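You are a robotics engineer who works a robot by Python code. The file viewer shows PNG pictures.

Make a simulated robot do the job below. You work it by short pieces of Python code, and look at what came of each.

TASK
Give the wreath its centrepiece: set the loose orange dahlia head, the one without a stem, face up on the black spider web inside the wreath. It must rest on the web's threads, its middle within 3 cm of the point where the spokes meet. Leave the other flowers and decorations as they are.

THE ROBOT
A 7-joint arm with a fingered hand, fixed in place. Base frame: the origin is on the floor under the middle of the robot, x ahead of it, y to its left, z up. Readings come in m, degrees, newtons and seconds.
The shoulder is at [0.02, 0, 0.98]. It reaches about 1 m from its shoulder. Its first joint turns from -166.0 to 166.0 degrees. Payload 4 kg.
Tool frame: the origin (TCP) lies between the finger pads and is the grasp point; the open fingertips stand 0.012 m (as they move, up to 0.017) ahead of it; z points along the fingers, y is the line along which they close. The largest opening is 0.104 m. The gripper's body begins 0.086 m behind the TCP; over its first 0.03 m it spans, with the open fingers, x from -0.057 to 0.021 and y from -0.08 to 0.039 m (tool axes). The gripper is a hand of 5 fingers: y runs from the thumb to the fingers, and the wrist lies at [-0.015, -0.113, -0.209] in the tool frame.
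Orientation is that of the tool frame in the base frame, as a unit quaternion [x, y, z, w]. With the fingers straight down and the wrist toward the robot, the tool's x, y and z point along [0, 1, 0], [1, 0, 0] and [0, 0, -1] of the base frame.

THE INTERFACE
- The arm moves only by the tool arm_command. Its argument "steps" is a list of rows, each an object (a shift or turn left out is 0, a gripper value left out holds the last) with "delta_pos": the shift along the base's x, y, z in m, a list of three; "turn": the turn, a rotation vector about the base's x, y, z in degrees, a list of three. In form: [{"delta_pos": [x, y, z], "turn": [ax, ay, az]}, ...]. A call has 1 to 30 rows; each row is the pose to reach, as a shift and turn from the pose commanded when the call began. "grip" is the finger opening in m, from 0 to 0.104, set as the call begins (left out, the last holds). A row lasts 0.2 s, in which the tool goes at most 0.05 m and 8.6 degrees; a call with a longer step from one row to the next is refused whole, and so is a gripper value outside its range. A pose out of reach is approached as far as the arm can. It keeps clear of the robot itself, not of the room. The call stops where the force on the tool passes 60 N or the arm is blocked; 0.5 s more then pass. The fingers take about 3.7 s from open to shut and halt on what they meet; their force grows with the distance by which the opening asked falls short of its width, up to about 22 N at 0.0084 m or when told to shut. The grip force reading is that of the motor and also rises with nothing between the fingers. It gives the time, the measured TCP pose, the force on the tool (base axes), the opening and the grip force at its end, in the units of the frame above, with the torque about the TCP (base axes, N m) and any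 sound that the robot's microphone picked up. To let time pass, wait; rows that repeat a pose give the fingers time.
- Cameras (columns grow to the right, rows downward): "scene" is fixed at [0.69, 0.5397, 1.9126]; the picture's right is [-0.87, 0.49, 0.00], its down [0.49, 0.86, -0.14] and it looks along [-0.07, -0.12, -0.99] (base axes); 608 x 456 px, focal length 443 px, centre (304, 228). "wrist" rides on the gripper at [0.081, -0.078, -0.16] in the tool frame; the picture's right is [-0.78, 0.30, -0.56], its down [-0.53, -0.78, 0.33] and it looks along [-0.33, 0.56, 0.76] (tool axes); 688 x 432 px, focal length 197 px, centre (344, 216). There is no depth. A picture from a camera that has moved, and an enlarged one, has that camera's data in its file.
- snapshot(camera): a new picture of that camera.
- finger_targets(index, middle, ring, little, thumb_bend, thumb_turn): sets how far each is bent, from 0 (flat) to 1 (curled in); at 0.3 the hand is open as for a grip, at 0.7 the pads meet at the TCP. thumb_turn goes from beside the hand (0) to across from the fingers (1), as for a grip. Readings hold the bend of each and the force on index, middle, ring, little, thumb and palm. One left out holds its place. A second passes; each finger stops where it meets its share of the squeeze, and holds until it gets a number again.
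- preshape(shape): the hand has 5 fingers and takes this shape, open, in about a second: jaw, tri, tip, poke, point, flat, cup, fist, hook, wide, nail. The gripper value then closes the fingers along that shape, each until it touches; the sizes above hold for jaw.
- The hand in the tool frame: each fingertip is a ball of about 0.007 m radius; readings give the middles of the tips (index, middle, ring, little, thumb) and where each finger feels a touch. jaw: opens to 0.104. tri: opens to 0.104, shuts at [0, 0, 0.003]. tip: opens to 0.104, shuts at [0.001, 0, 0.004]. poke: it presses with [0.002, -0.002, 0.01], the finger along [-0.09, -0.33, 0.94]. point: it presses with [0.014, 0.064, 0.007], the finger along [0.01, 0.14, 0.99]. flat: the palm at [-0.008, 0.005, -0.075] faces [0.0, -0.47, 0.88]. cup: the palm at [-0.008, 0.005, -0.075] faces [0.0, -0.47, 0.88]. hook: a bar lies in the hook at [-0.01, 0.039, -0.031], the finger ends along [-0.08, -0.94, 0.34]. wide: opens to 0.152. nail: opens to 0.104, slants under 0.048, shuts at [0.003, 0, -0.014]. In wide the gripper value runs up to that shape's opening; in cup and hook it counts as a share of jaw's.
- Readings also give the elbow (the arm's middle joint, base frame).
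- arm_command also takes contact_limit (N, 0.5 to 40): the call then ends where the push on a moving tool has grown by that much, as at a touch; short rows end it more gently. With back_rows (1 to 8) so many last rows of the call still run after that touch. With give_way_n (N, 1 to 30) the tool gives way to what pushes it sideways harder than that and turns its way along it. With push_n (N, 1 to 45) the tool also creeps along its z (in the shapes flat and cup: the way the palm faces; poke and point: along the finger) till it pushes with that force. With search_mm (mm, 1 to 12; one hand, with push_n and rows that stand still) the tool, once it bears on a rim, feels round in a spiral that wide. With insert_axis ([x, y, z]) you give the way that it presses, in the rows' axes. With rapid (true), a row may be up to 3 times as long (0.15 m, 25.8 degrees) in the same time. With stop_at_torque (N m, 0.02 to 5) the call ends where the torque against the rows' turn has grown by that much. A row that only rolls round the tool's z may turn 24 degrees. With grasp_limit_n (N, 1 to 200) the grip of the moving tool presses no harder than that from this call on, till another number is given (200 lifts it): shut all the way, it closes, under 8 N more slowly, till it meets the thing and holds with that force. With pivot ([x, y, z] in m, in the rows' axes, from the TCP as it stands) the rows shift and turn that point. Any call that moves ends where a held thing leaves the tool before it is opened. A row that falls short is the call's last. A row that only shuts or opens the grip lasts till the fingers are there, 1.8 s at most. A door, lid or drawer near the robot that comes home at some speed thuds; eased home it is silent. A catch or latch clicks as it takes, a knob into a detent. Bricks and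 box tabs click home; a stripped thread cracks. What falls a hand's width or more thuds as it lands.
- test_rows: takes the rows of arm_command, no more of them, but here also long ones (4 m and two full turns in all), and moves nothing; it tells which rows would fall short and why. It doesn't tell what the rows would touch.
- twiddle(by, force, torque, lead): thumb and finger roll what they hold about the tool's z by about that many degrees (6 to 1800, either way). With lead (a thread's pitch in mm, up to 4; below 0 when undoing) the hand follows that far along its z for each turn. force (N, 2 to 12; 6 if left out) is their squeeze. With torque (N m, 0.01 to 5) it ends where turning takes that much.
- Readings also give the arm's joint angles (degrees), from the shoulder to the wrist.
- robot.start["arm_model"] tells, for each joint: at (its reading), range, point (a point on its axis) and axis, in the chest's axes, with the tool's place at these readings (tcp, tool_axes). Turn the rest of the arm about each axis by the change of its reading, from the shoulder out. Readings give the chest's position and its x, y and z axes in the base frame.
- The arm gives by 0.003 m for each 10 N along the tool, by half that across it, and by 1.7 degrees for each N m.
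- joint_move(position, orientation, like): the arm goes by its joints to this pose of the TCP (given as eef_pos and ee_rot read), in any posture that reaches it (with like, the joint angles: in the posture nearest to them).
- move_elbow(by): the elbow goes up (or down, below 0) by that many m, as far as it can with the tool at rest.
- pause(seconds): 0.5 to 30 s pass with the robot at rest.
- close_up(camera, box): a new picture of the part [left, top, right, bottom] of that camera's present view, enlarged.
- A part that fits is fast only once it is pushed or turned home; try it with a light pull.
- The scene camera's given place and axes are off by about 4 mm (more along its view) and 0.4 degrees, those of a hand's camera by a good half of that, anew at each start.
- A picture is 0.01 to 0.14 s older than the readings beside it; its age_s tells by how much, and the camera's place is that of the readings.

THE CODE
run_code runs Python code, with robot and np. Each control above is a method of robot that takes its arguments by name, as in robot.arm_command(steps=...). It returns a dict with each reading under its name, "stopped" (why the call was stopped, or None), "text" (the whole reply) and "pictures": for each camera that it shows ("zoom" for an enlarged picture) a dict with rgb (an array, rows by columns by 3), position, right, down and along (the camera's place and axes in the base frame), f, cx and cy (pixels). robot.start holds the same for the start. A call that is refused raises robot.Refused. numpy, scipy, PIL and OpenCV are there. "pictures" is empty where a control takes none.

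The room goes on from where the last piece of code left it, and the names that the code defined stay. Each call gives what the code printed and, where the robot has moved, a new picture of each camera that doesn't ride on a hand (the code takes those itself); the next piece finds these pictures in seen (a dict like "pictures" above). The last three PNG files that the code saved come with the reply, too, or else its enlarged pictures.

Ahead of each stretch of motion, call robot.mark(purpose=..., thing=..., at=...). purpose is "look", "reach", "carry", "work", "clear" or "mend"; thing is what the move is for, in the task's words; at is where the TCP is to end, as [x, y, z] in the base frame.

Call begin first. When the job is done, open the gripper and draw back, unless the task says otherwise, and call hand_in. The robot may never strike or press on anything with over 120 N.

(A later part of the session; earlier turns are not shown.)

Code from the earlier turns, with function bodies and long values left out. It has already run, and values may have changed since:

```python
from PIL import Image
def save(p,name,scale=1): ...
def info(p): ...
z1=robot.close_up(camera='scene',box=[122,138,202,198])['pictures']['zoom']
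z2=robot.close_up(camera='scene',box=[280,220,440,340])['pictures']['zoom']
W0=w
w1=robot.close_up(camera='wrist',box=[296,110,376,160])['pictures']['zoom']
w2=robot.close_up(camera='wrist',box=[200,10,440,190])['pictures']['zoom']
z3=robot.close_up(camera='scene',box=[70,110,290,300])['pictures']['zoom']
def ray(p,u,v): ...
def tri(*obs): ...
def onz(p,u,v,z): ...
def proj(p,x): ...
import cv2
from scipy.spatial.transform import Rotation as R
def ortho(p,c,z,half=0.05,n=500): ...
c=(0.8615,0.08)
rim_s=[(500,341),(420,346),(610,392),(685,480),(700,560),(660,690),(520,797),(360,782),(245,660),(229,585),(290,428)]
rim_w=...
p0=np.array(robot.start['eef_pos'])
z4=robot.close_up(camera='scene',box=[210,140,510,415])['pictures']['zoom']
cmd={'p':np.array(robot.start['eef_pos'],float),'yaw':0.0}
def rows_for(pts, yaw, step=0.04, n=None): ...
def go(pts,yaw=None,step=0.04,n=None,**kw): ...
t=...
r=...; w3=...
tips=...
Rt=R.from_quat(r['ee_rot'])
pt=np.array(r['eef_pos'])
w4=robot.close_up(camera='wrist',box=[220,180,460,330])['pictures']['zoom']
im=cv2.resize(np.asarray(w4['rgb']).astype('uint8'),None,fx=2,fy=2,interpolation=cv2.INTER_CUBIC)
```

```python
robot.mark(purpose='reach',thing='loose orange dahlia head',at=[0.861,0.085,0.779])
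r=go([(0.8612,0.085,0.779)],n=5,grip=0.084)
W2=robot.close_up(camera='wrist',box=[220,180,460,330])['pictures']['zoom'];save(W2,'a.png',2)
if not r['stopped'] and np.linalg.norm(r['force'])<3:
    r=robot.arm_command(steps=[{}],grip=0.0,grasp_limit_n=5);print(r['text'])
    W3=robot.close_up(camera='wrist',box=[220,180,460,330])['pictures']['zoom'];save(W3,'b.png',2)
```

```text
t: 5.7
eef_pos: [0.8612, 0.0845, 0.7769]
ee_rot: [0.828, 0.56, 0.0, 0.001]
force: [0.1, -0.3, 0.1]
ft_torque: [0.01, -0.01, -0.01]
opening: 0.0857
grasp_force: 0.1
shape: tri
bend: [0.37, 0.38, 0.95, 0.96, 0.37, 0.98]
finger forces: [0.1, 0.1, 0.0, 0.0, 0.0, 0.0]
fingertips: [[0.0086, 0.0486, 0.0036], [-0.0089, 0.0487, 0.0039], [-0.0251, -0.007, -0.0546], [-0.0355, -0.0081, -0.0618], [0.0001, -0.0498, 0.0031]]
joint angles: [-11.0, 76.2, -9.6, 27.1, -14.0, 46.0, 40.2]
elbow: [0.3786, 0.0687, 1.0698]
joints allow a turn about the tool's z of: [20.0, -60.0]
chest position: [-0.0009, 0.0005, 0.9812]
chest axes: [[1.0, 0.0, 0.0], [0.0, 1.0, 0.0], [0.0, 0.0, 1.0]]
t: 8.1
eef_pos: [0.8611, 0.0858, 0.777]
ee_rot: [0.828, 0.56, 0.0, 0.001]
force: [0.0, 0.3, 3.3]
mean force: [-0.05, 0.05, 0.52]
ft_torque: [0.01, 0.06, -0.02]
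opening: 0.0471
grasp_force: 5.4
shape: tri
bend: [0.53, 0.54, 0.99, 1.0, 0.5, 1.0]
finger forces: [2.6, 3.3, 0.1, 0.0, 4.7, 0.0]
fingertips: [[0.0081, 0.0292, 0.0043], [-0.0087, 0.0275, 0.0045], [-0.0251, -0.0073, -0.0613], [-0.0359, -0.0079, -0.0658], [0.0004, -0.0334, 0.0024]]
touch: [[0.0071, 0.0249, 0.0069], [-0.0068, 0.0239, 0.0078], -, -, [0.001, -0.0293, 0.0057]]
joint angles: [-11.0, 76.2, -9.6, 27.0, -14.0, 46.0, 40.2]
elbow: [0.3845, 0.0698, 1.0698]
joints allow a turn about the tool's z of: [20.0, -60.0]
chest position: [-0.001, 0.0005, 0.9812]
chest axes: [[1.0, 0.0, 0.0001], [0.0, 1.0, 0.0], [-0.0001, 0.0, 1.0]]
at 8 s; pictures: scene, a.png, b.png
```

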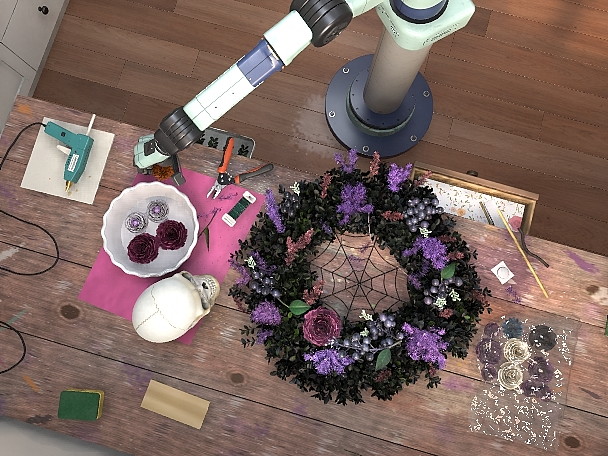

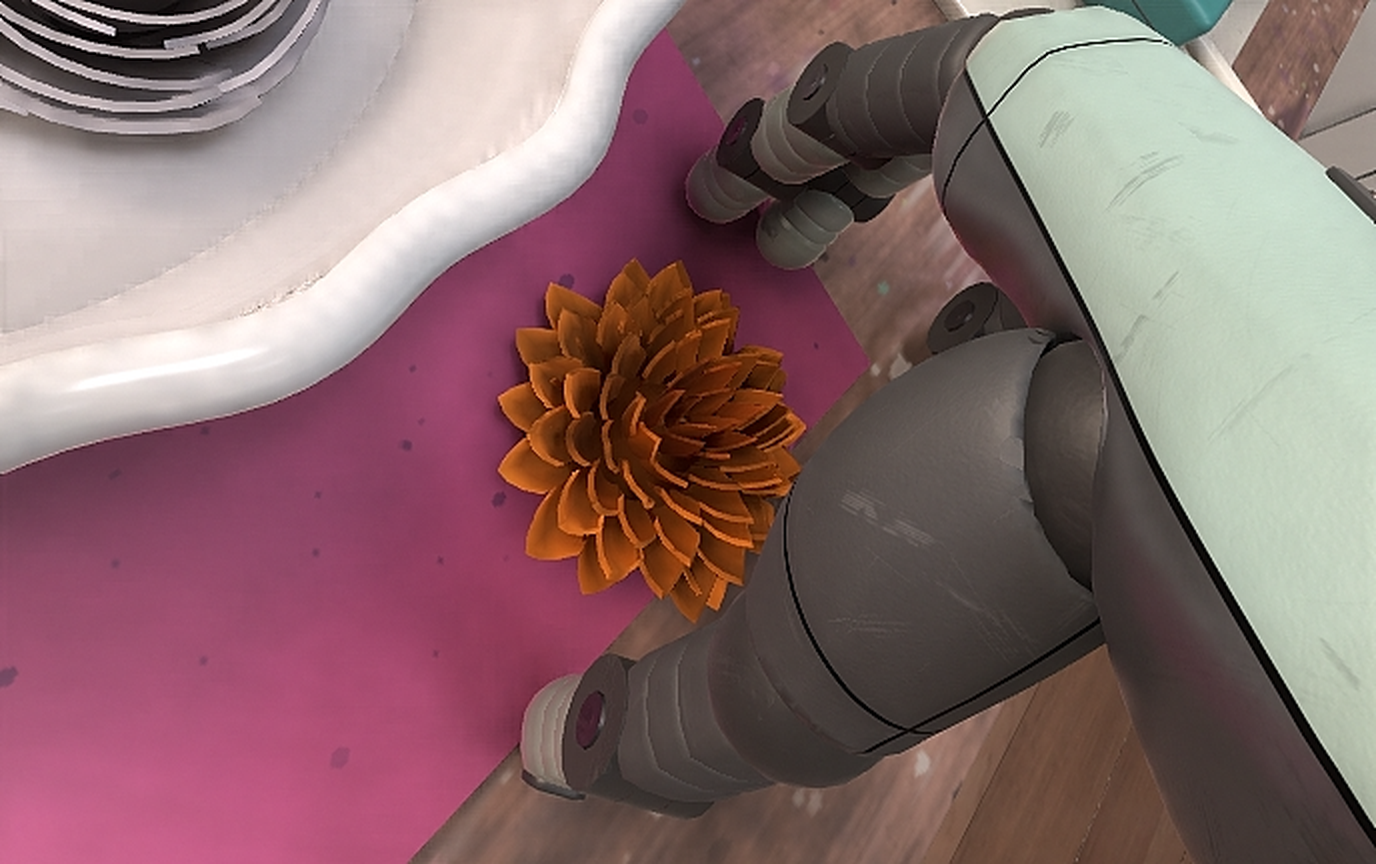

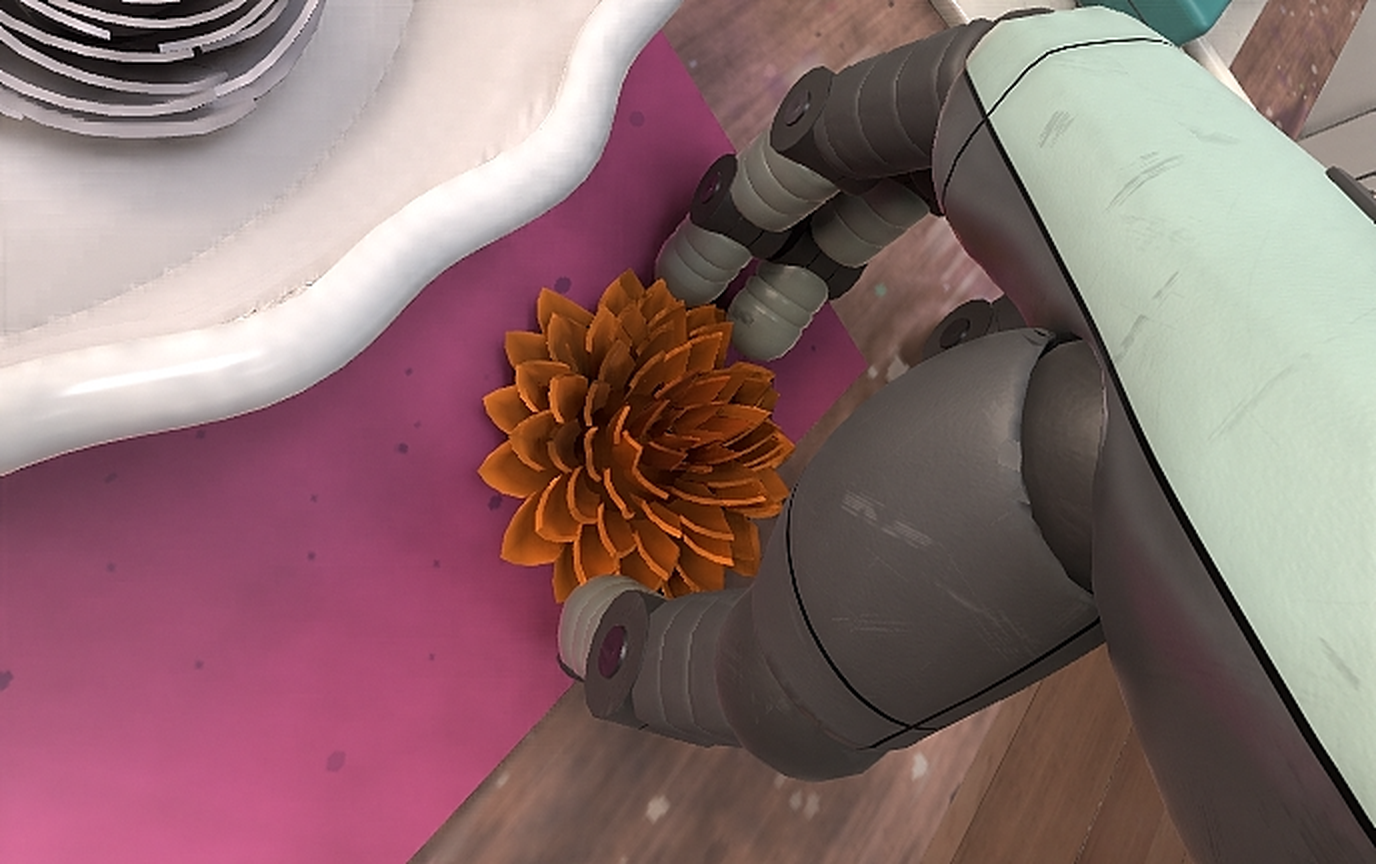

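```python
rg=r
robot.mark(purpose='carry',thing='loose orange dahlia head',at=[0.561,0.598,0.81])
r=go([(0.8605,0.085,0.799)],n=3)
W4=robot.close_up(camera='wrist',box=[220,180,460,330])['pictures']['zoom'];save(W4,'a.png',2)
W5=robot.close_up(camera='wrist',box=[220,180,460,330]);print(W5['text']);W5=W5['pictures']['zoom']
def shift(A,B):
    a=cv2.cvtColor(np.asarray(A['rgb']).astype('uint8'),cv2.COLOR_RGB2GRAY)[170:270,270:370].astype('float32')
    b=cv2.cvtColor(np.asarray(B['rgb']).astype('uint8'),cv2.COLOR_RGB2GRAY)[170:270,270:370].astype('float32')
    return cv2.phaseCorrelate(a,b,cv2.createHanningWindow((100,100),cv2.CV_32F))
print(shift(W3,W4),shift(W4,W5))
```

```text
t: 9.3
eef_pos: [0.8608, 0.0849, 0.7992]
ee_rot: [0.828, 0.56, 0.0, 0.001]
force: [1.5, -0.2, 1.6]
ft_torque: [0.0, 0.03, 0.03]
opening: 0.034
grasp_force: 3.6
shape: tri
bend: [0.6, 0.6, 1.0, 1.0, 0.55, 1.0]
finger forces: [1.0, 1.3, 0.0, 0.0, 1.3, 0.0]
fingertips: [[0.008, 0.0213, 0.0031], [-0.0082, 0.0196, 0.003], [-0.0252, -0.0047, -0.0638], [-0.0374, -0.0061, -0.069], [-0.0004, -0.0235, 0.002]]
touch: [[0.0077, 0.0169, 0.0085], [-0.0054, 0.0178, 0.0095], -, -, [-0.0003, -0.0217, 0.0082]]
joint angles: [-11.0, 74.5, -9.4, 27.1, -13.8, 47.5, 39.5]
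elbow: [0.3798, 0.0702, 1.083]
joints allow a turn about the tool's z of: [20.0, -60.0]
chest position: [-0.0009, 0.0005, 0.9812]
chest axes: [[1.0, 0.0, 0.0], [0.0, 1.0, 0.0], [0.0, 0.0, 1.0]]
2.87 times; it has an f, cx and cy of its own
((20.05188803546957, 4.223252017189282), 0.11268590412139892) ((0.0077046696335045795, -0.008431359683100936), 0.9971506237983704)
at 9 s; pictures: scene, a.png
```

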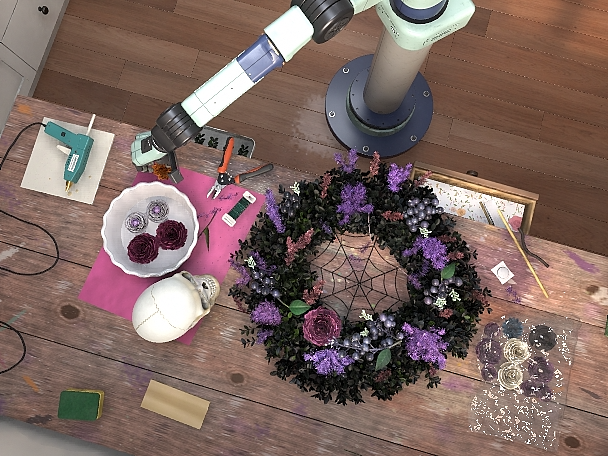

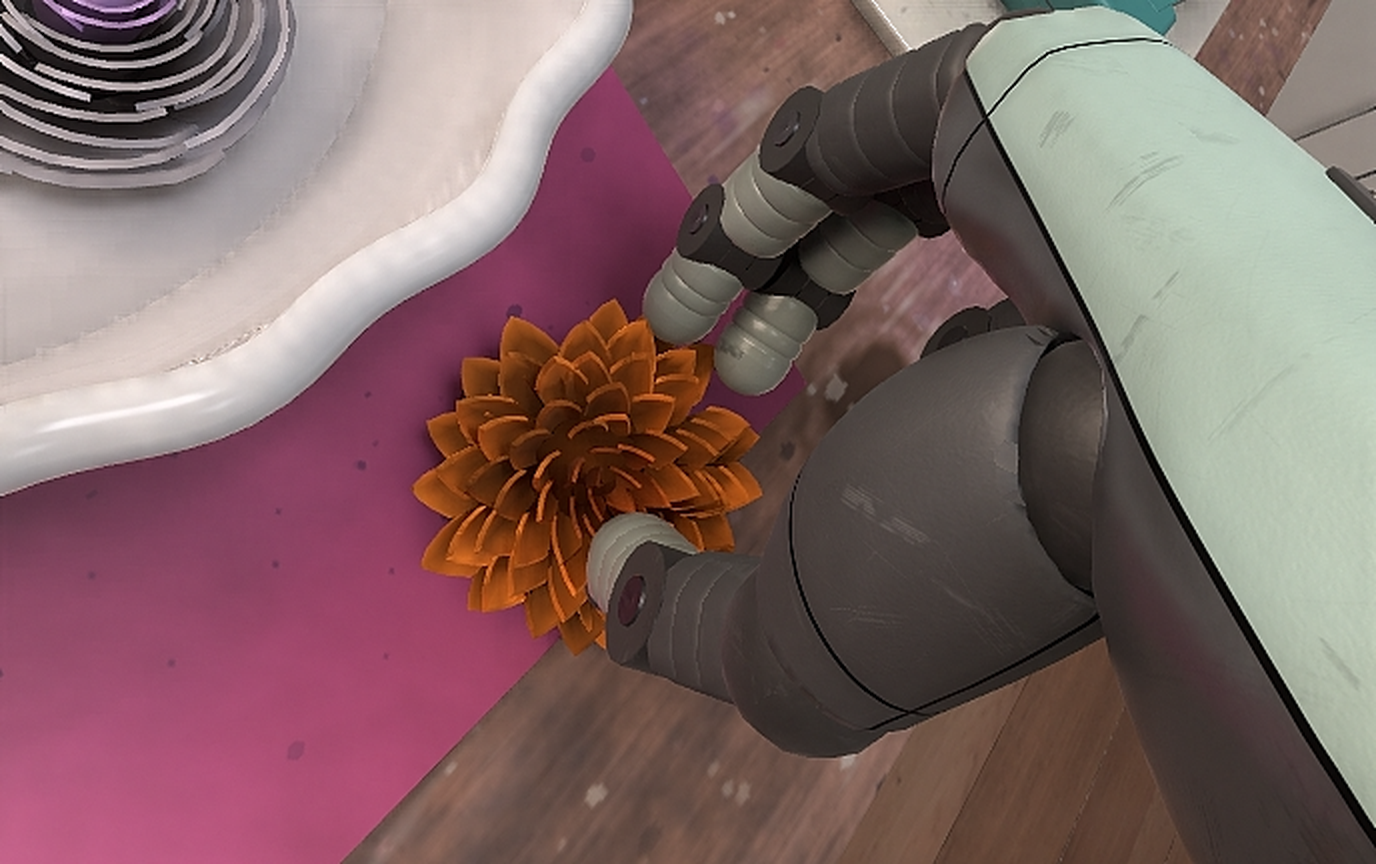

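```python
robot.mark(purpose='mend',thing='loose orange dahlia head',at=[0.860,0.085,0.772])
r=robot.arm_command(steps=[{}],grip=0.082);print(r['text'])
W6=robot.close_up(camera='wrist',box=[220,180,460,330])['pictures']['zoom'];save(W6,'a.png',2)
Image.fromarray(np.hstack([ortho(p,(0.862,0.082),0.7675,0.06,500) for p in (w3,W2,W6)])).save('b.png')
```

```text
t: 10.5
eef_pos: [0.8605, 0.0853, 0.7976]
ee_rot: [0.828, 0.56, 0.0, 0.001]
force: [-0.2, 0.2, -0.1]
mean force: [0.25, -0.37, 0.53]
ft_torque: [0.01, 0.0, -0.01]
opening: 0.0801
grasp_force: 0.0
shape: tri
bend: [0.39, 0.39, 0.95, 0.97, 0.39, 0.99]
finger forces: [0.0, 0.1, 0.0, 0.0, 0.0, 0.0]
fingertips: [[0.0082, 0.0473, 0.0045], [-0.0087, 0.0486, 0.0042], [-0.0249, -0.0069, -0.0558], [-0.0364, -0.0083, -0.062], [-0.001, -0.0491, 0.0039]]
joint angles: [-11.0, 74.5, -9.4, 27.2, -13.8, 47.5, 39.5]
elbow: [0.3798, 0.0702, 1.083]
joints allow a turn about the tool's z of: [20.0, -60.0]
chest position: [-0.0009, 0.0005, 0.9812]
chest axes: [[1.0, 0.0, 0.0], [0.0, 1.0, 0.0], [0.0, 0.0, 1.0]]
at 11 s; pictures: scene, a.png, b.png
```

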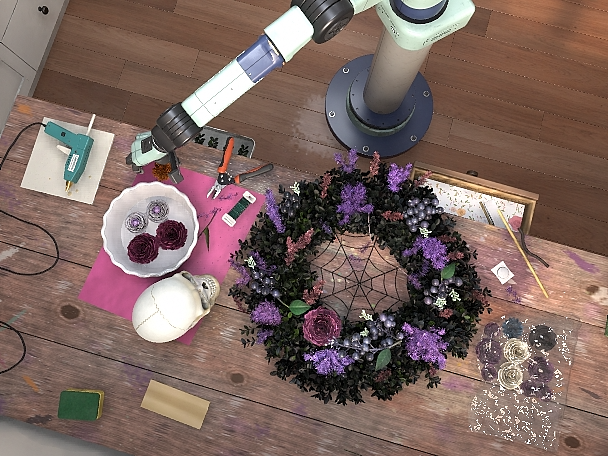

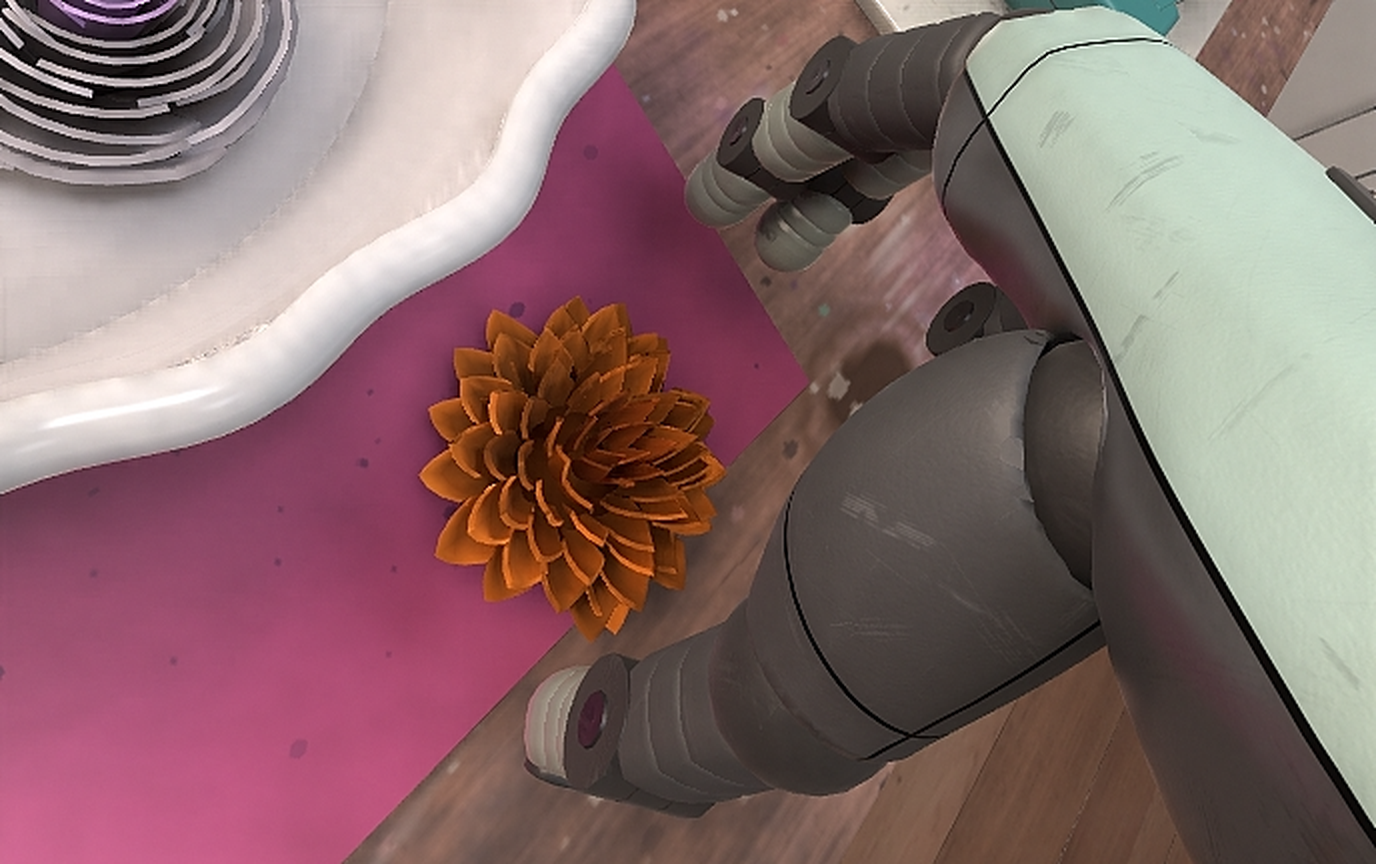

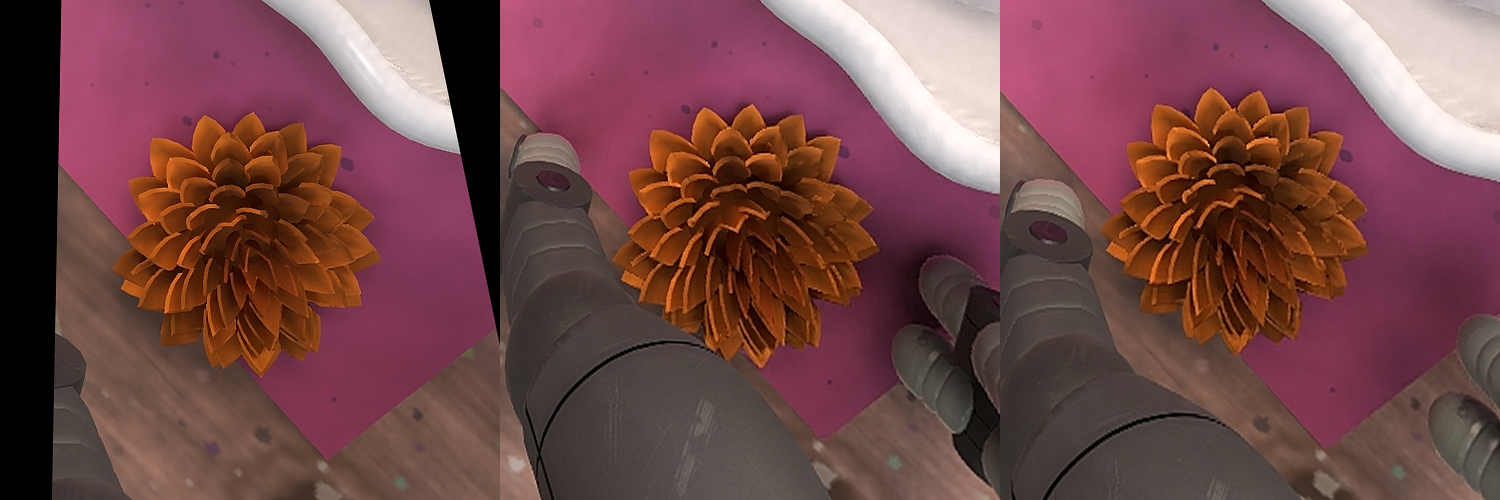

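```python
tgt=np.array([0.8590,0.0872])
zs=[0.794,0.789,0.784,0.779,0.776]+list(np.arange(0.7745,0.7635,-0.0013))
steps=[]
for i,z in enumerate(zs):
    a=min(1,(i+1)/3);d=a*(tgt-cmd['p'][:2]);steps.append({'delta_pos':[float(d[0]),float(d[1]),float(z-cmd['p'][2])]})
r=robot.arm_command(steps=steps,contact_limit=2.0);print(r['text'])
W7=robot.close_up(camera='wrist',box=[220,180,460,330])['pictures']['zoom'];save(W7,'a.png',2)
```

```text
t: 12.9
eef_pos: [0.8578, 0.0863, 0.7732]
ee_rot: [0.829, 0.56, 0.001, 0.001]
force: [-0.6, -0.5, 1.4]
ft_torque: [-0.05, -0.06, 0.04]
opening: 0.0802
grasp_force: 0.0
shape: tri
bend: [0.39, 0.38, 0.95, 0.96, 0.39, 0.99]
finger forces: [0.0, 1.6, 0.0, 0.1, 0.0, 0.0]
fingertips: [[0.0082, 0.0473, 0.0045], [-0.0087, 0.0486, 0.0042], [-0.0249, -0.0069, -0.0558], [-0.0362, -0.0076, -0.0612], [-0.001, -0.0491, 0.0039]]
touch: [-, [-0.0113, 0.0492, 0.0117], -, -, -]
joint angles: [-11.5, 75.6, -10.0, 29.0, -14.1, 44.8, 40.9]
elbow: [0.3808, 0.0718, 1.0788]
joints allow a turn about the tool's z of: [20.0, -60.0]
chest position: [-0.0009, 0.0005, 0.9812]
chest axes: [[1.0, 0.0, 0.0], [0.0, 1.0, 0.0], [0.0, 0.0, 1.0]]
stopped in row 9: the force on the tool changed by as much as was asked; the commanded pose now lies on the row's line, as far along as the tool got
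at 13 s; pictures: scene, a.png
```

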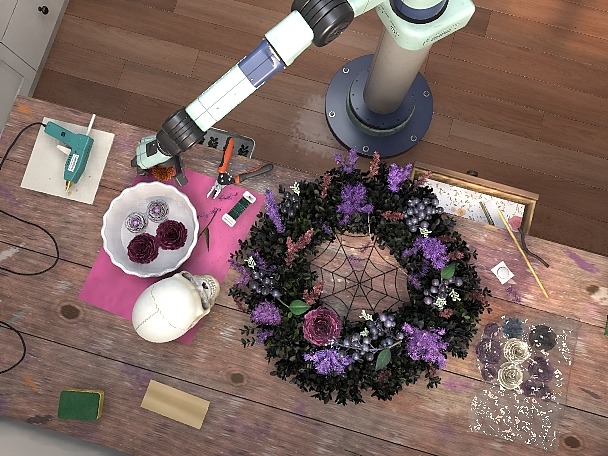

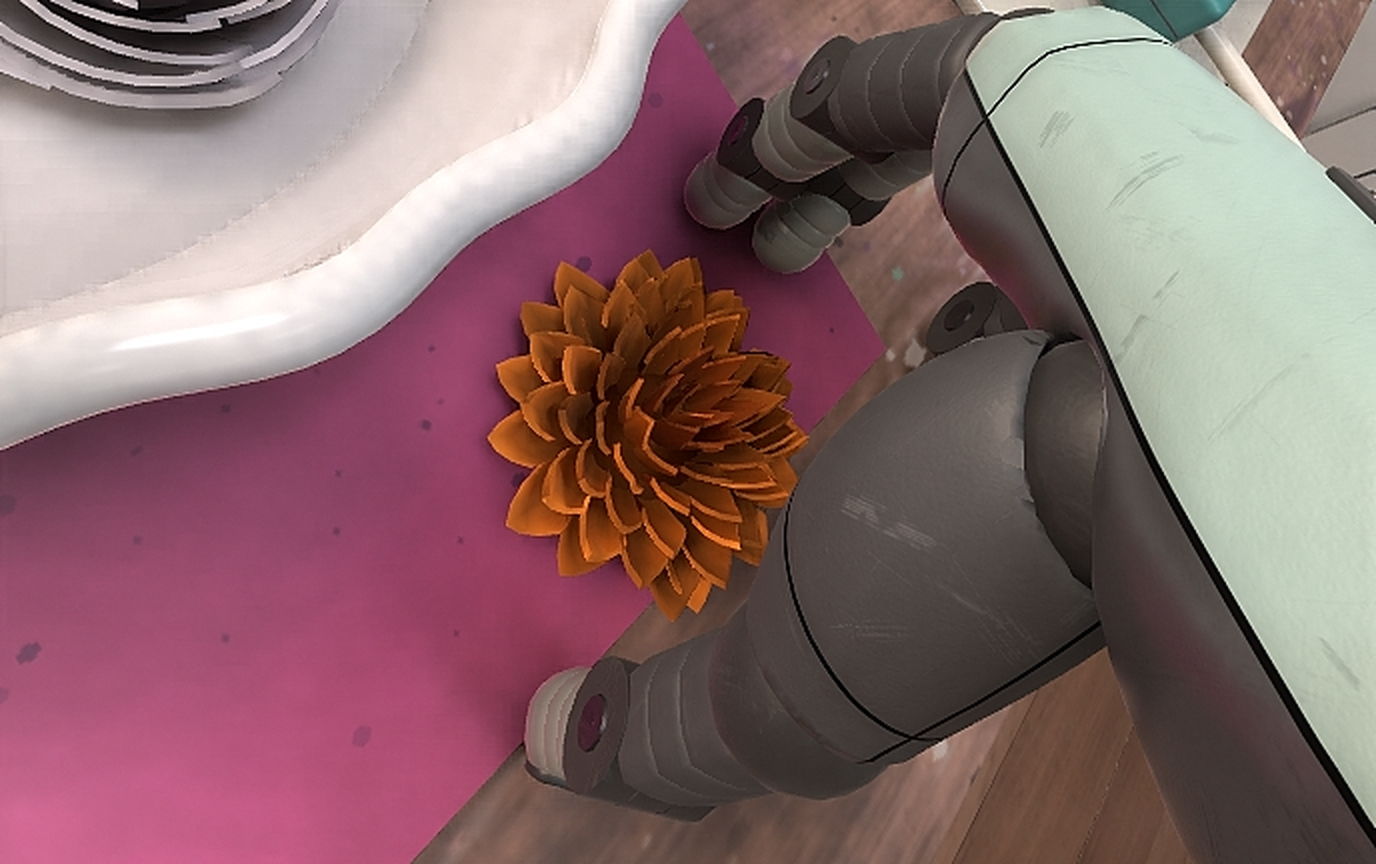

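```python
cmd['p']=np.array([0.8590,0.0872,0.7732])
ax=np.array([-0.375,-0.927,0])*1.3
row={'delta_pos':[0,0,-0.0004],'turn':[float(a) for a in ax]}
r=robot.arm_command(steps=[row]*9,grip=0.0,grasp_limit_n=4);print(r['text'])
cmd['p'][2]-=0.0004
W8=robot.close_up(camera='wrist',box=[220,180,460,330])['pictures']['zoom'];save(W8,'a.png',2)
```

```text
t: 15.4
eef_pos: [0.8574, 0.087, 0.7734]
ee_rot: [0.828, 0.56, 0.004, 0.009]
force: [-0.6, 0.6, 3.7]
mean force: [-1.03, 0.36, 2.63]
ft_torque: [0.03, 0.12, 0.03]
opening: 0.0494
grasp_force: 4.5
shape: tri
bend: [0.53, 0.54, 0.99, 1.0, 0.48, 1.0]
finger forces: [1.6, 2.0, 0.0, 0.1, 4.9, 0.0]
fingertips: [[0.0087, 0.0293, 0.0033], [-0.0092, 0.0279, 0.0032], [-0.0248, -0.0068, -0.0608], [-0.0358, -0.0085, -0.067], [-0.0003, -0.0378, 0.0027]]
touch: [[0.0079, 0.0248, 0.0069], [-0.0063, 0.0233, 0.0069], -, -, [0.0009, -0.0346, 0.0069]]
joint angles: [-12.0, 74.8, -10.8, 30.8, -14.6, 43.2, 41.9]
elbow: [0.3794, 0.0755, 1.0804]
joints allow a turn about the tool's z of: [20.0, -60.0]
chest position: [-0.001, 0.0005, 0.9812]
chest axes: [[1.0, 0.0, 0.0001], [0.0, 1.0, 0.0], [-0.0001, 0.0, 1.0]]
at 15 s; pictures: scene, a.png
```

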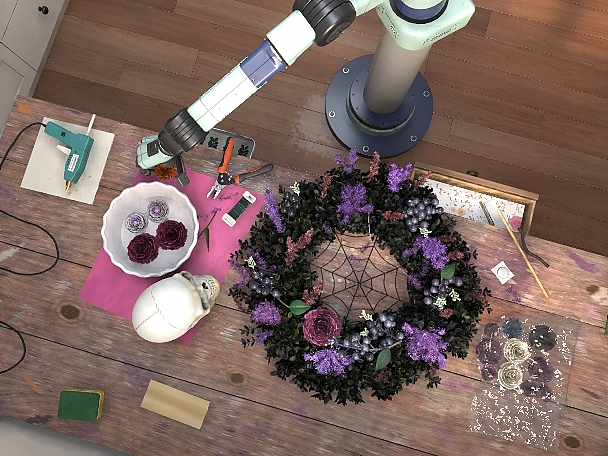

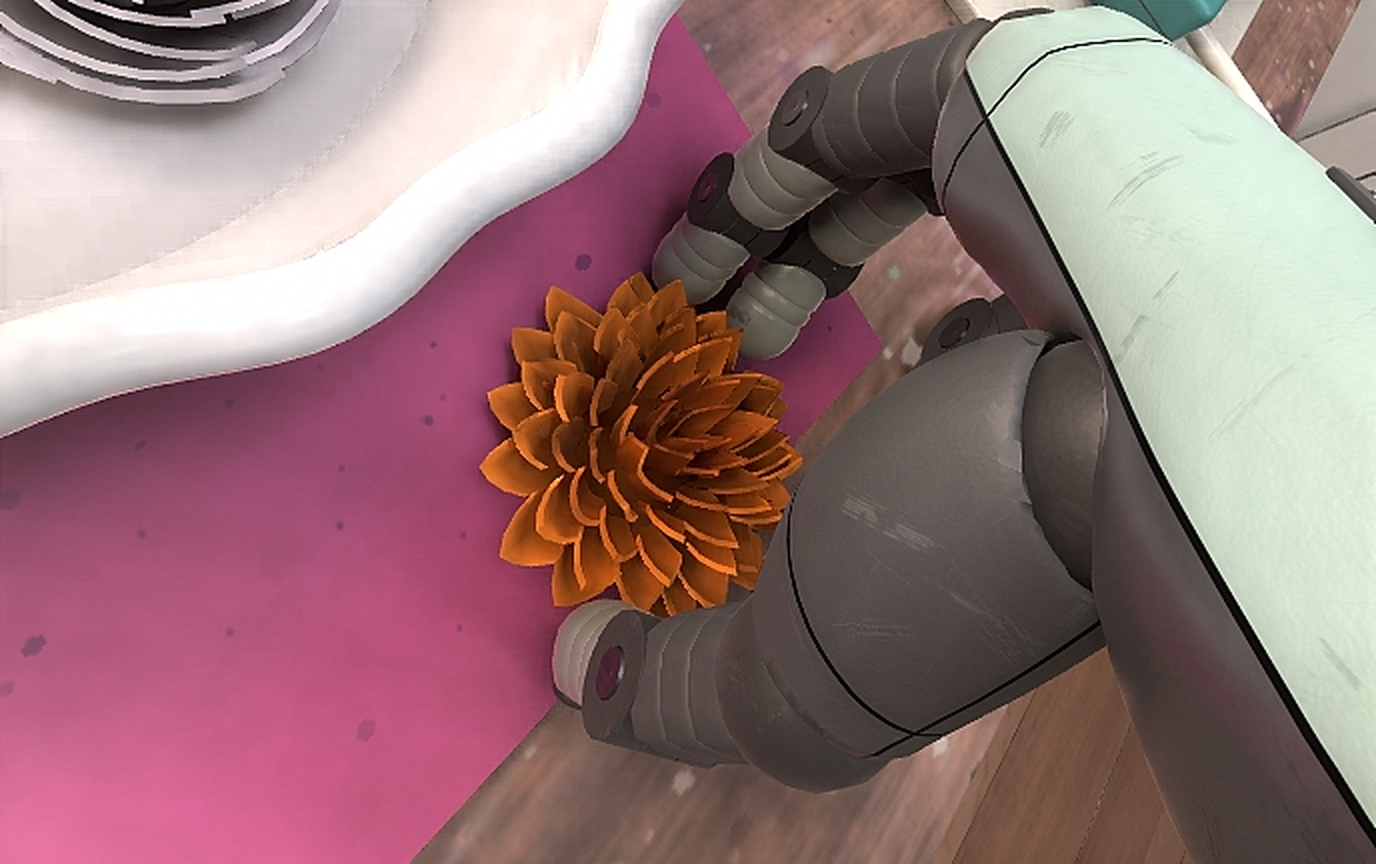

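```python
rg2=r
robot.mark(purpose='carry',thing='loose orange dahlia head',at=[0.561,0.598,0.81])
r=go([cmd['p']+np.array([0,0,0.010])],n=3)
W9=robot.close_up(camera='wrist',box=[220,180,460,330])['pictures']['zoom'];save(W9,'a.png',2)
print(shift(W8,W9))
```

```text
t: 16.6
eef_pos: [0.8588, 0.0873, 0.7813]
ee_rot: [0.828, 0.56, 0.004, 0.011]
force: [-0.2, -0.3, 0.1]
ft_torque: [0.03, 0.0, 0.0]
opening: 0.0454
grasp_force: 3.9
shape: tri
bend: [0.54, 0.56, 1.0, 1.0, 0.5, 1.0]
finger forces: [1.8, 2.0, 0.0, 0.0, 3.3, 0.0]
fingertips: [[0.0084, 0.0264, 0.0038], [-0.0093, 0.0259, 0.003], [-0.0249, -0.0054, -0.0619], [-0.0367, -0.0067, -0.068], [-0.0004, -0.0347, 0.003]]
touch: [[0.008, 0.0234, 0.0062], [-0.0058, 0.023, 0.0088], -, -, [0.0, -0.0282, 0.0061]]
joint angles: [-12.0, 74.4, -10.7, 30.5, -14.6, 43.8, 41.6]
elbow: [0.3769, 0.0757, 1.0803]
joints allow a turn about the tool's z of: [20.0, -60.0]
chest position: [-0.0009, 0.0005, 0.9812]
chest axes: [[1.0, 0.0, 0.0], [0.0, 1.0, 0.0], [0.0, 0.0, 1.0]]
((-17.726048746449152, 3.8209859449276067), 0.47079162044525147)
at 17 s; pictures: scene, a.png
```

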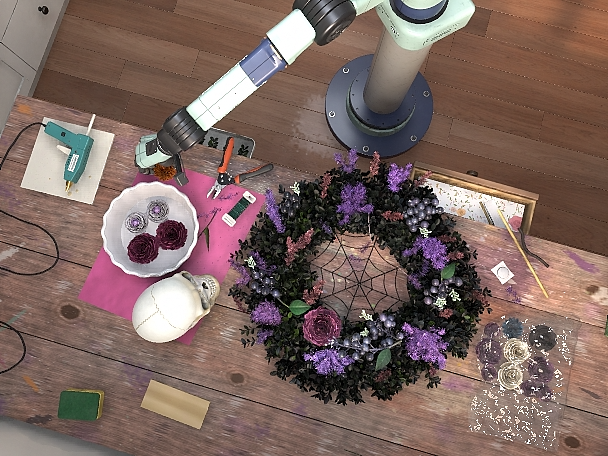

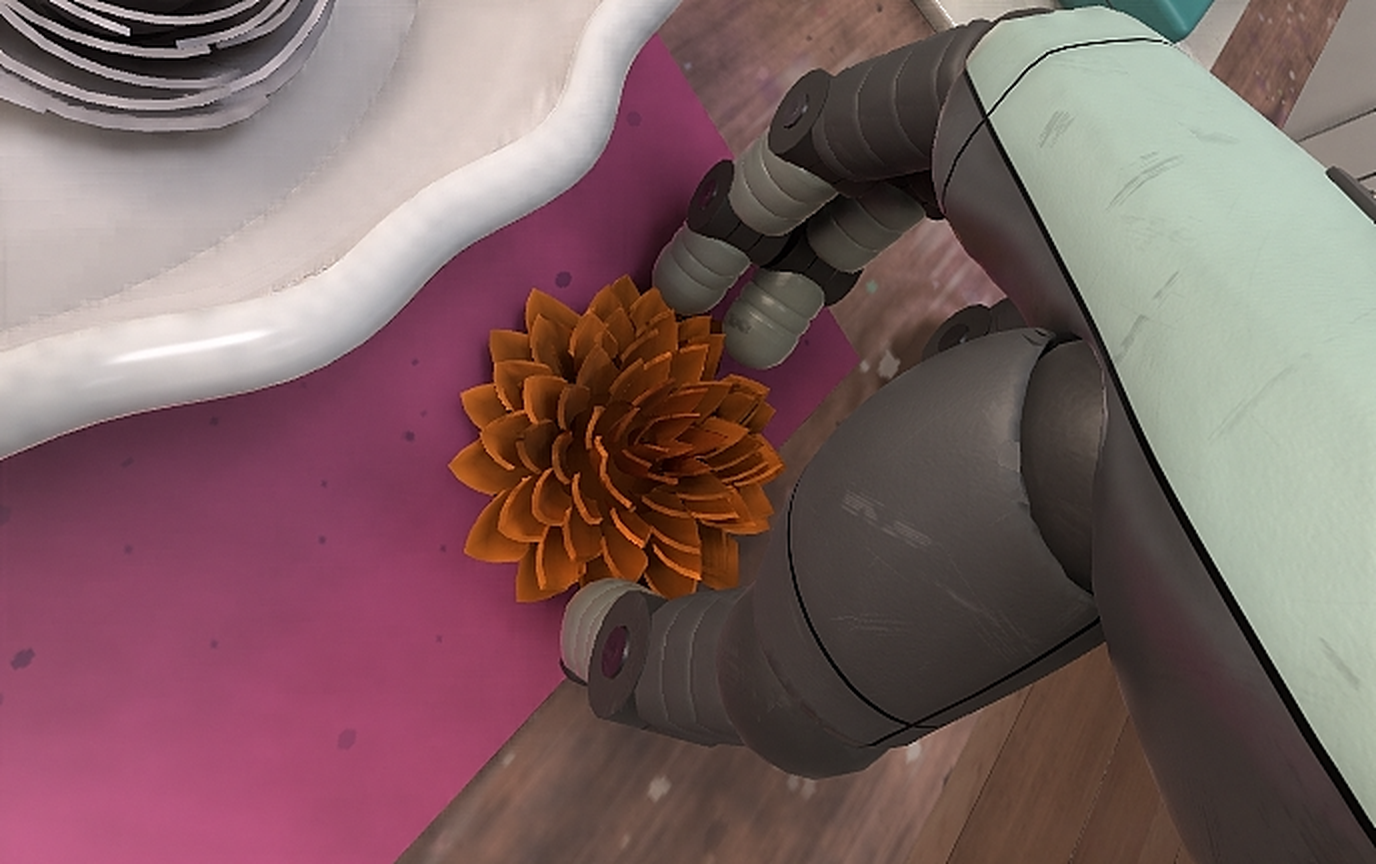

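```python
rg3=r
from scipy.optimize import least_squares
def gray(p):
    a=np.asarray(p['rgb']).astype('float32')[...,0];a=np.log(a+10);a=a-cv2.GaussianBlur(a,(0,0),8*p['f']/564)
    return np.clip(128+a*220,0,255).astype('uint8')
C0=np.array([0.8607,0.0845,0.7615])
n=300;half=0.0375;xs=np.linspace(-half,half,n);X,Y=np.meshgrid(xs,-xs)
def dome(x,y): return 0.006+0.017*np.clip(1-(x*x+y*y)/0.032**2,0,1)
Pd=np.stack([X,Y,dome(X,Y)],-1)
def warp(p,T):
    uv=proj(p,Pd@T[0].T+T[1]).astype('float32')
    return cv2.remap(gray(p),uv[...,0],uv[...,1],cv2.INTER_CUBIC),uv
I3=np.eye(3)
ref,uvr=warp(W2,(I3,C0))
mask=((X**2+Y**2)<0.029**2).astype('uint8')
f0=cv2.goodFeaturesToTrack(ref,120,0.03,9,mask=mask)
def samp(uv,f): return np.array([cv2.getRectSubPix(uv[...,k].copy(),(1,1),(float(a),float(b)))[0,0] for a,b in f.reshape(-1,2) for k in (0,1)]).reshape(-1,2)
fx=np.interp(f0[:,0,0],np.arange(n),xs);fy=-np.interp(f0[:,0,1],np.arange(n),xs)
M=np.c_[fx,fy,dome(fx,fy)]
def track(p,T,M=M,it=4):
    for _ in range(it):
        im,uv=warp(p,T)
        f1,st,e=cv2.calcOpticalFlowPyrLK(ref,im,f0,None,winSize=(17,17),maxLevel=3)
        fb,st2,e=cv2.calcOpticalFlowPyrLK(im,ref,f1,None,winSize=(17,17),maxLevel=3)
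        ok=(st[:,0]>0)&(np.linalg.norm(fb-f0,axis=2)[:,0]<0.8)&(f1[:,0].min(1)>1)&(f1[:,0].max(1)<n-2)
        o=np.zeros((len(M),2));o[ok]=samp(uv,f1[ok])
        x0=np.r_[R.from_matrix(T[0]).as_rotvec(),T[1]]
        s=least_squares(lambda x:(proj(p,R.from_rotvec(x[:3]).apply(M[ok])+x[3:])-o[ok]).ravel(),x0,loss='cauchy',f_scale=1.0,x_scale=[1,1,1,.03,.03,.03])
        T=(R.from_rotvec(s.x[:3]).as_matrix(),s.x[3:])
    res=np.zeros(len(M));res[ok]=np.linalg.norm(s.fun.reshape(-1,2),axis=1)
    return T,o,ok&(res<4),np.median(res[ok])
Rz=R.from_euler('z',-4,degrees=True).as_matrix()
out={}
for nm,p,T in [('w3',w3,(I3,C0)),('W2',W2,(I3,C0)),('W3',W3,(I3,C0+[-.002,.002,0])),('W6',W6,(I3,C0+[-.002,.004,0])),('W7',W7,(I3,C0+[-.002,.004,0])),('W8',W8,(I3,C0+[-.006,.005,0])),('W9',W9,(I3,C0+[-.005,.005,0.002]))]:
    T,o,ok,e=track(p,T);out[nm]=(T,o,ok)
    print(nm,np.degrees(R.from_matrix(T[0]).as_rotvec()).round(1),T[1].round(4),ok.sum(),round(e,2))
W10=robot.close_up(camera='wrist',box=[280,215,392,295])['pictures']['zoom'];save(W10,'a.png',2)
z5=robot.close_up(camera='scene',box=[122,138,202,198])['pictures']['zoom']; save(z5,'b.png',2)
```

```text
w3 [ 0.1 -0.1  0.2] [0.8604 0.0837 0.7659] 71 1.58
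W2 [ 0. -0.  0.] [0.8607 0.0845 0.7615] 120 0.0
W3 [ 0.3 -0.2 -3.4] [0.8586 0.0862 0.7623] 94 0.31
W6 [ 0.2 -0.4 -6.7] [0.8579 0.0892 0.7646] 88 0.55
W7 [ 0.3 -0.2 -6.8] [0.8597 0.0881 0.7624] 92 0.49
W8 [ 0.  -0.4 -6.1] [0.852  0.0882 0.7629] 90 0.45
W9 [-4.8 -3.5 -8.1] [0.8541 0.0897 0.7666] 70 1.1
at 17 s; pictures: a.png, b.png
```

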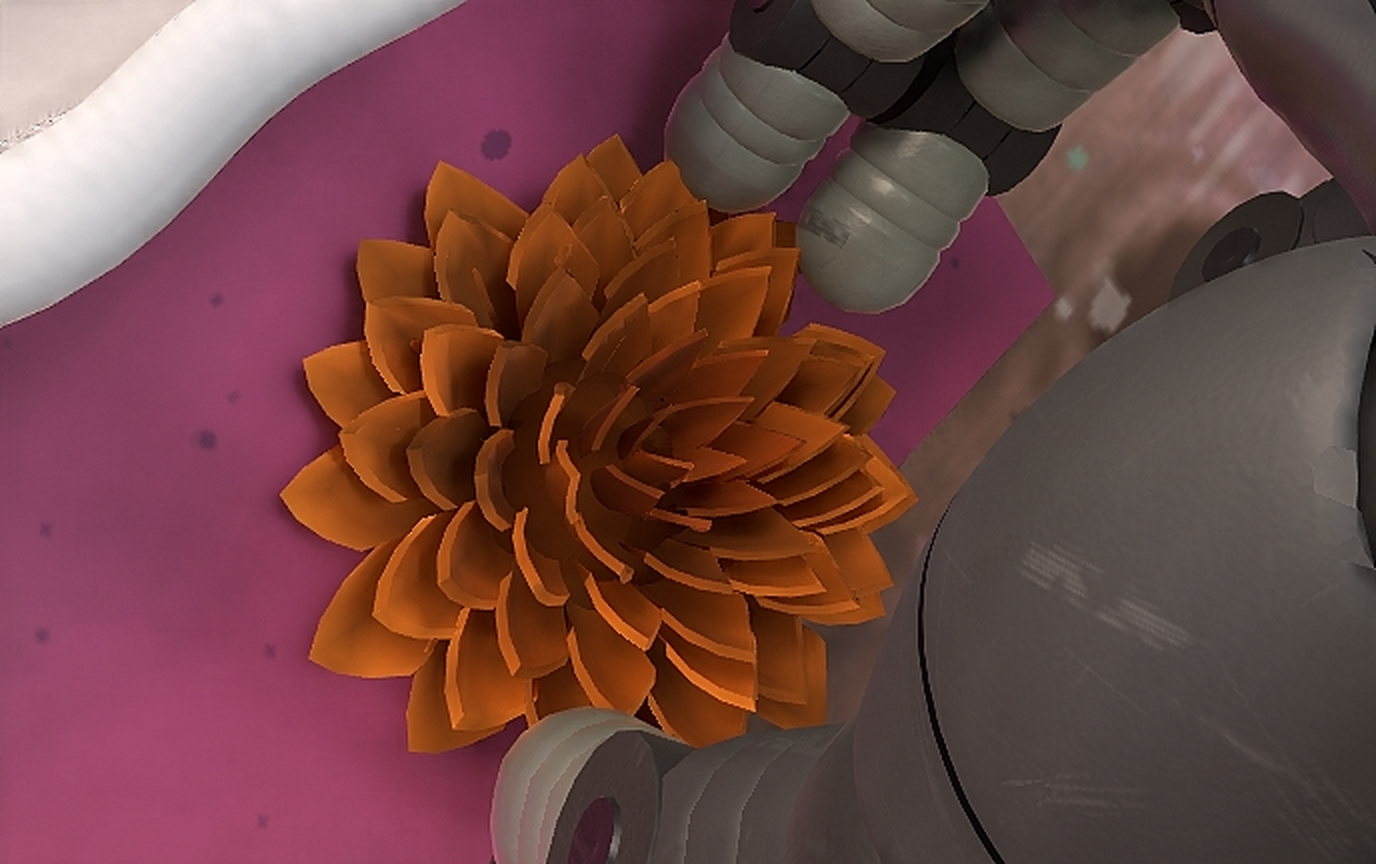

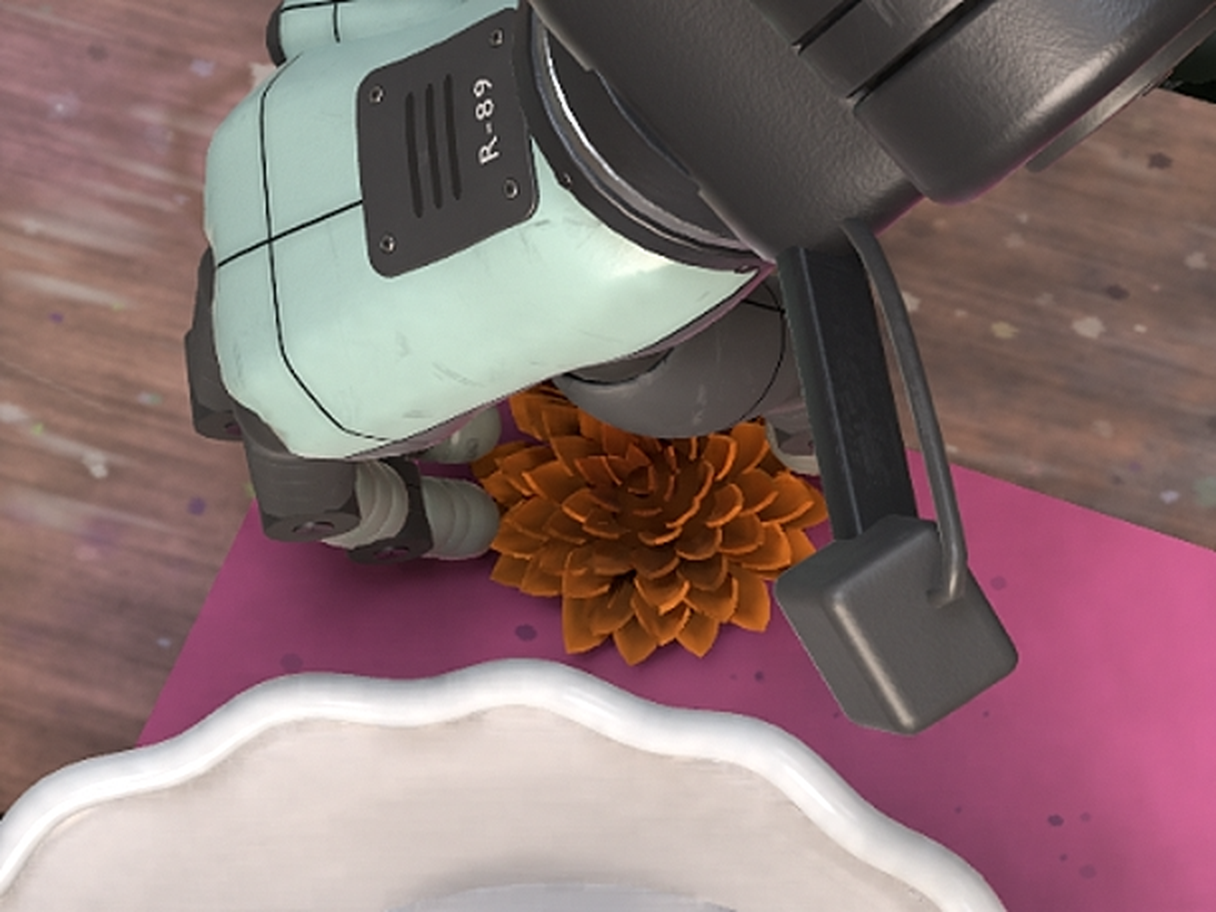

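```python
W11=robot.close_up(camera='wrist',box=[220,180,460,330])['pictures']['zoom']
print('creep',shift(W9,W11))
# bundle adjust the model
T4=(R.from_rotvec(np.radians(22)*np.array([-0.375,-0.927,0])).as_matrix(),C0+[-.003,.004,.011])
T,o,ok,e=track(W4,T4,it=6);print('W4',np.degrees(R.from_matrix(T[0]).as_rotvec()).round(1),T[1].round(4),ok.sum(),e);out['W4']=(T,o,ok)
# manual outer petal tips in several pictures (2x coords)
tp={'W2':[(550,283),(516,329),(499,399),(499,469),(526,553),(581,594),(636,259)],
    'W3':[(542,287),(505,333),(483,401),(478,471),(501,558),(557,602),(629,268)],
    'W4':[(509,316),(463,360),(427,420),(413,489),(422,568),(469,610),(614,299)],
    'W8':[(550,286),(513,328),(488,394),(479,467),(500,560),(555,606),(640,272)],
    'W9':[(532,288),(491,331),(461,393),(448,464),(464,552),(517,602),(626,274)]}
t3=[(487,227),(432,298),(398,403),(394,513),(431,635),(519,692),(631,182)]
t1=[(341,156),(314,153),(289,156),(269,169),(257,191),(258,224),None]
for a,b,c_ in zip(t3,tp['W2'],t1):
    obs=[(w3,a[0]/2,a[1]/2),(W2,b[0]/2,b[1]/2)]
    print(tri(*obs), tri(*obs,(w1,*c_)) if c_ else '')
r4={'eef_pos':[0.8608,0.0849,0.7992],'ee_rot':[0.828,0.56,0,0.001],'fingertips':[[0.008,0.0213,0.0031],[-0.0082,0.0196,0.003],0,0,[-0.0004,-0.0235,0.002]]}
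for nm,rr in(('W3',rg),('W4',r4),('W8',rg2),('W9',rg3)):
    T=out[nm][0];Rt=R.from_quat(rr['ee_rot'])
    print(nm,'flower base in tool',Rt.inv().apply(T[1]-rr['eef_pos']).round(4))
    for i in (0,1,4):
        q=T[0].T@(Rt.apply(rr['fingertips'][i])+rr['eef_pos']-T[1]);print('  ',i,'r',np.hypot(*q[:2]).round(4),'z',q[2].round(4),'az',np.degrees(np.arctan2(q[1],q[0])).round())
save(w1,'a.png',2)
```

```text
creep ((0.007584714634361944, -0.010069879050156771), 0.9994315796136856)
W4 [ -7.4 -18.8  -9.5] [0.8555 0.0902 0.7741] 30 1.849212567578085
(array([0.8862, 0.1047, 0.76  ]), [0.0003, 0.0003]) (array([0.885 , 0.1041, 0.7682]), [0.0032, 0.0044, 0.0076])
(array([0.8776, 0.1095, 0.7569]), [0.0003, 0.0003]) (array([0.875 , 0.1111, 0.7703]), [0.0024, 0.0043, 0.0066])
(array([0.8649, 0.112 , 0.7569]), [0.0002, 0.0002]) (array([0.8619, 0.1157, 0.7741]), [0.0013, 0.0036, 0.0049])
(array([0.8528, 0.1112, 0.7569]), [0.0004, 0.0004]) (array([0.8501, 0.1167, 0.7757]), [0.0004, 0.0026, 0.0027])
(array([0.8397, 0.1052, 0.7561]), [0.0002, 0.0002]) (array([0.8376, 0.1138, 0.7778]), [0.0015, 0.0015, 0.0002])
(array([0.8339, 0.0936, 0.7538]), [0.0001, 0.0001]) (array([0.8318, 0.105 , 0.7754]), [0.0034, 0.0003, 0.0036])
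(array([0.8946, 0.0866, 0.7594]), [0.0003, 0.0003]) 
W3 flower base in tool [-0.0005 -0.0024  0.0147]
   0 r 0.0328 z 0.0103 az -3.0
   1 r 0.031 z 0.0103 az -34.0
   4 r 0.031 z 0.0123 az 160.0
W4 flower base in tool [ 0.003 -0.007  0.025]
   0 r 0.0344 z 0.0111 az -5.0
   1 r 0.0345 z 0.0113 az -32.0
   4 r 0.0087 z 0.0272 az -164.0
W8 flower base in tool [-0.0009 -0.0057  0.0104]
   0 r 0.0362 z 0.0074 az -0.0
   1 r 0.0345 z 0.0076 az -30.0
   4 r 0.0322 z 0.0073 az 163.0
W9 flower base in tool [ 0.0005 -0.0056  0.0146]
   0 r 0.0334 z 0.0093 az -1.0
   1 r 0.0338 z 0.0091 az -32.0
   4 r 0.0284 z 0.0133 az 169.0
at 17 s; pictures: a.png
```

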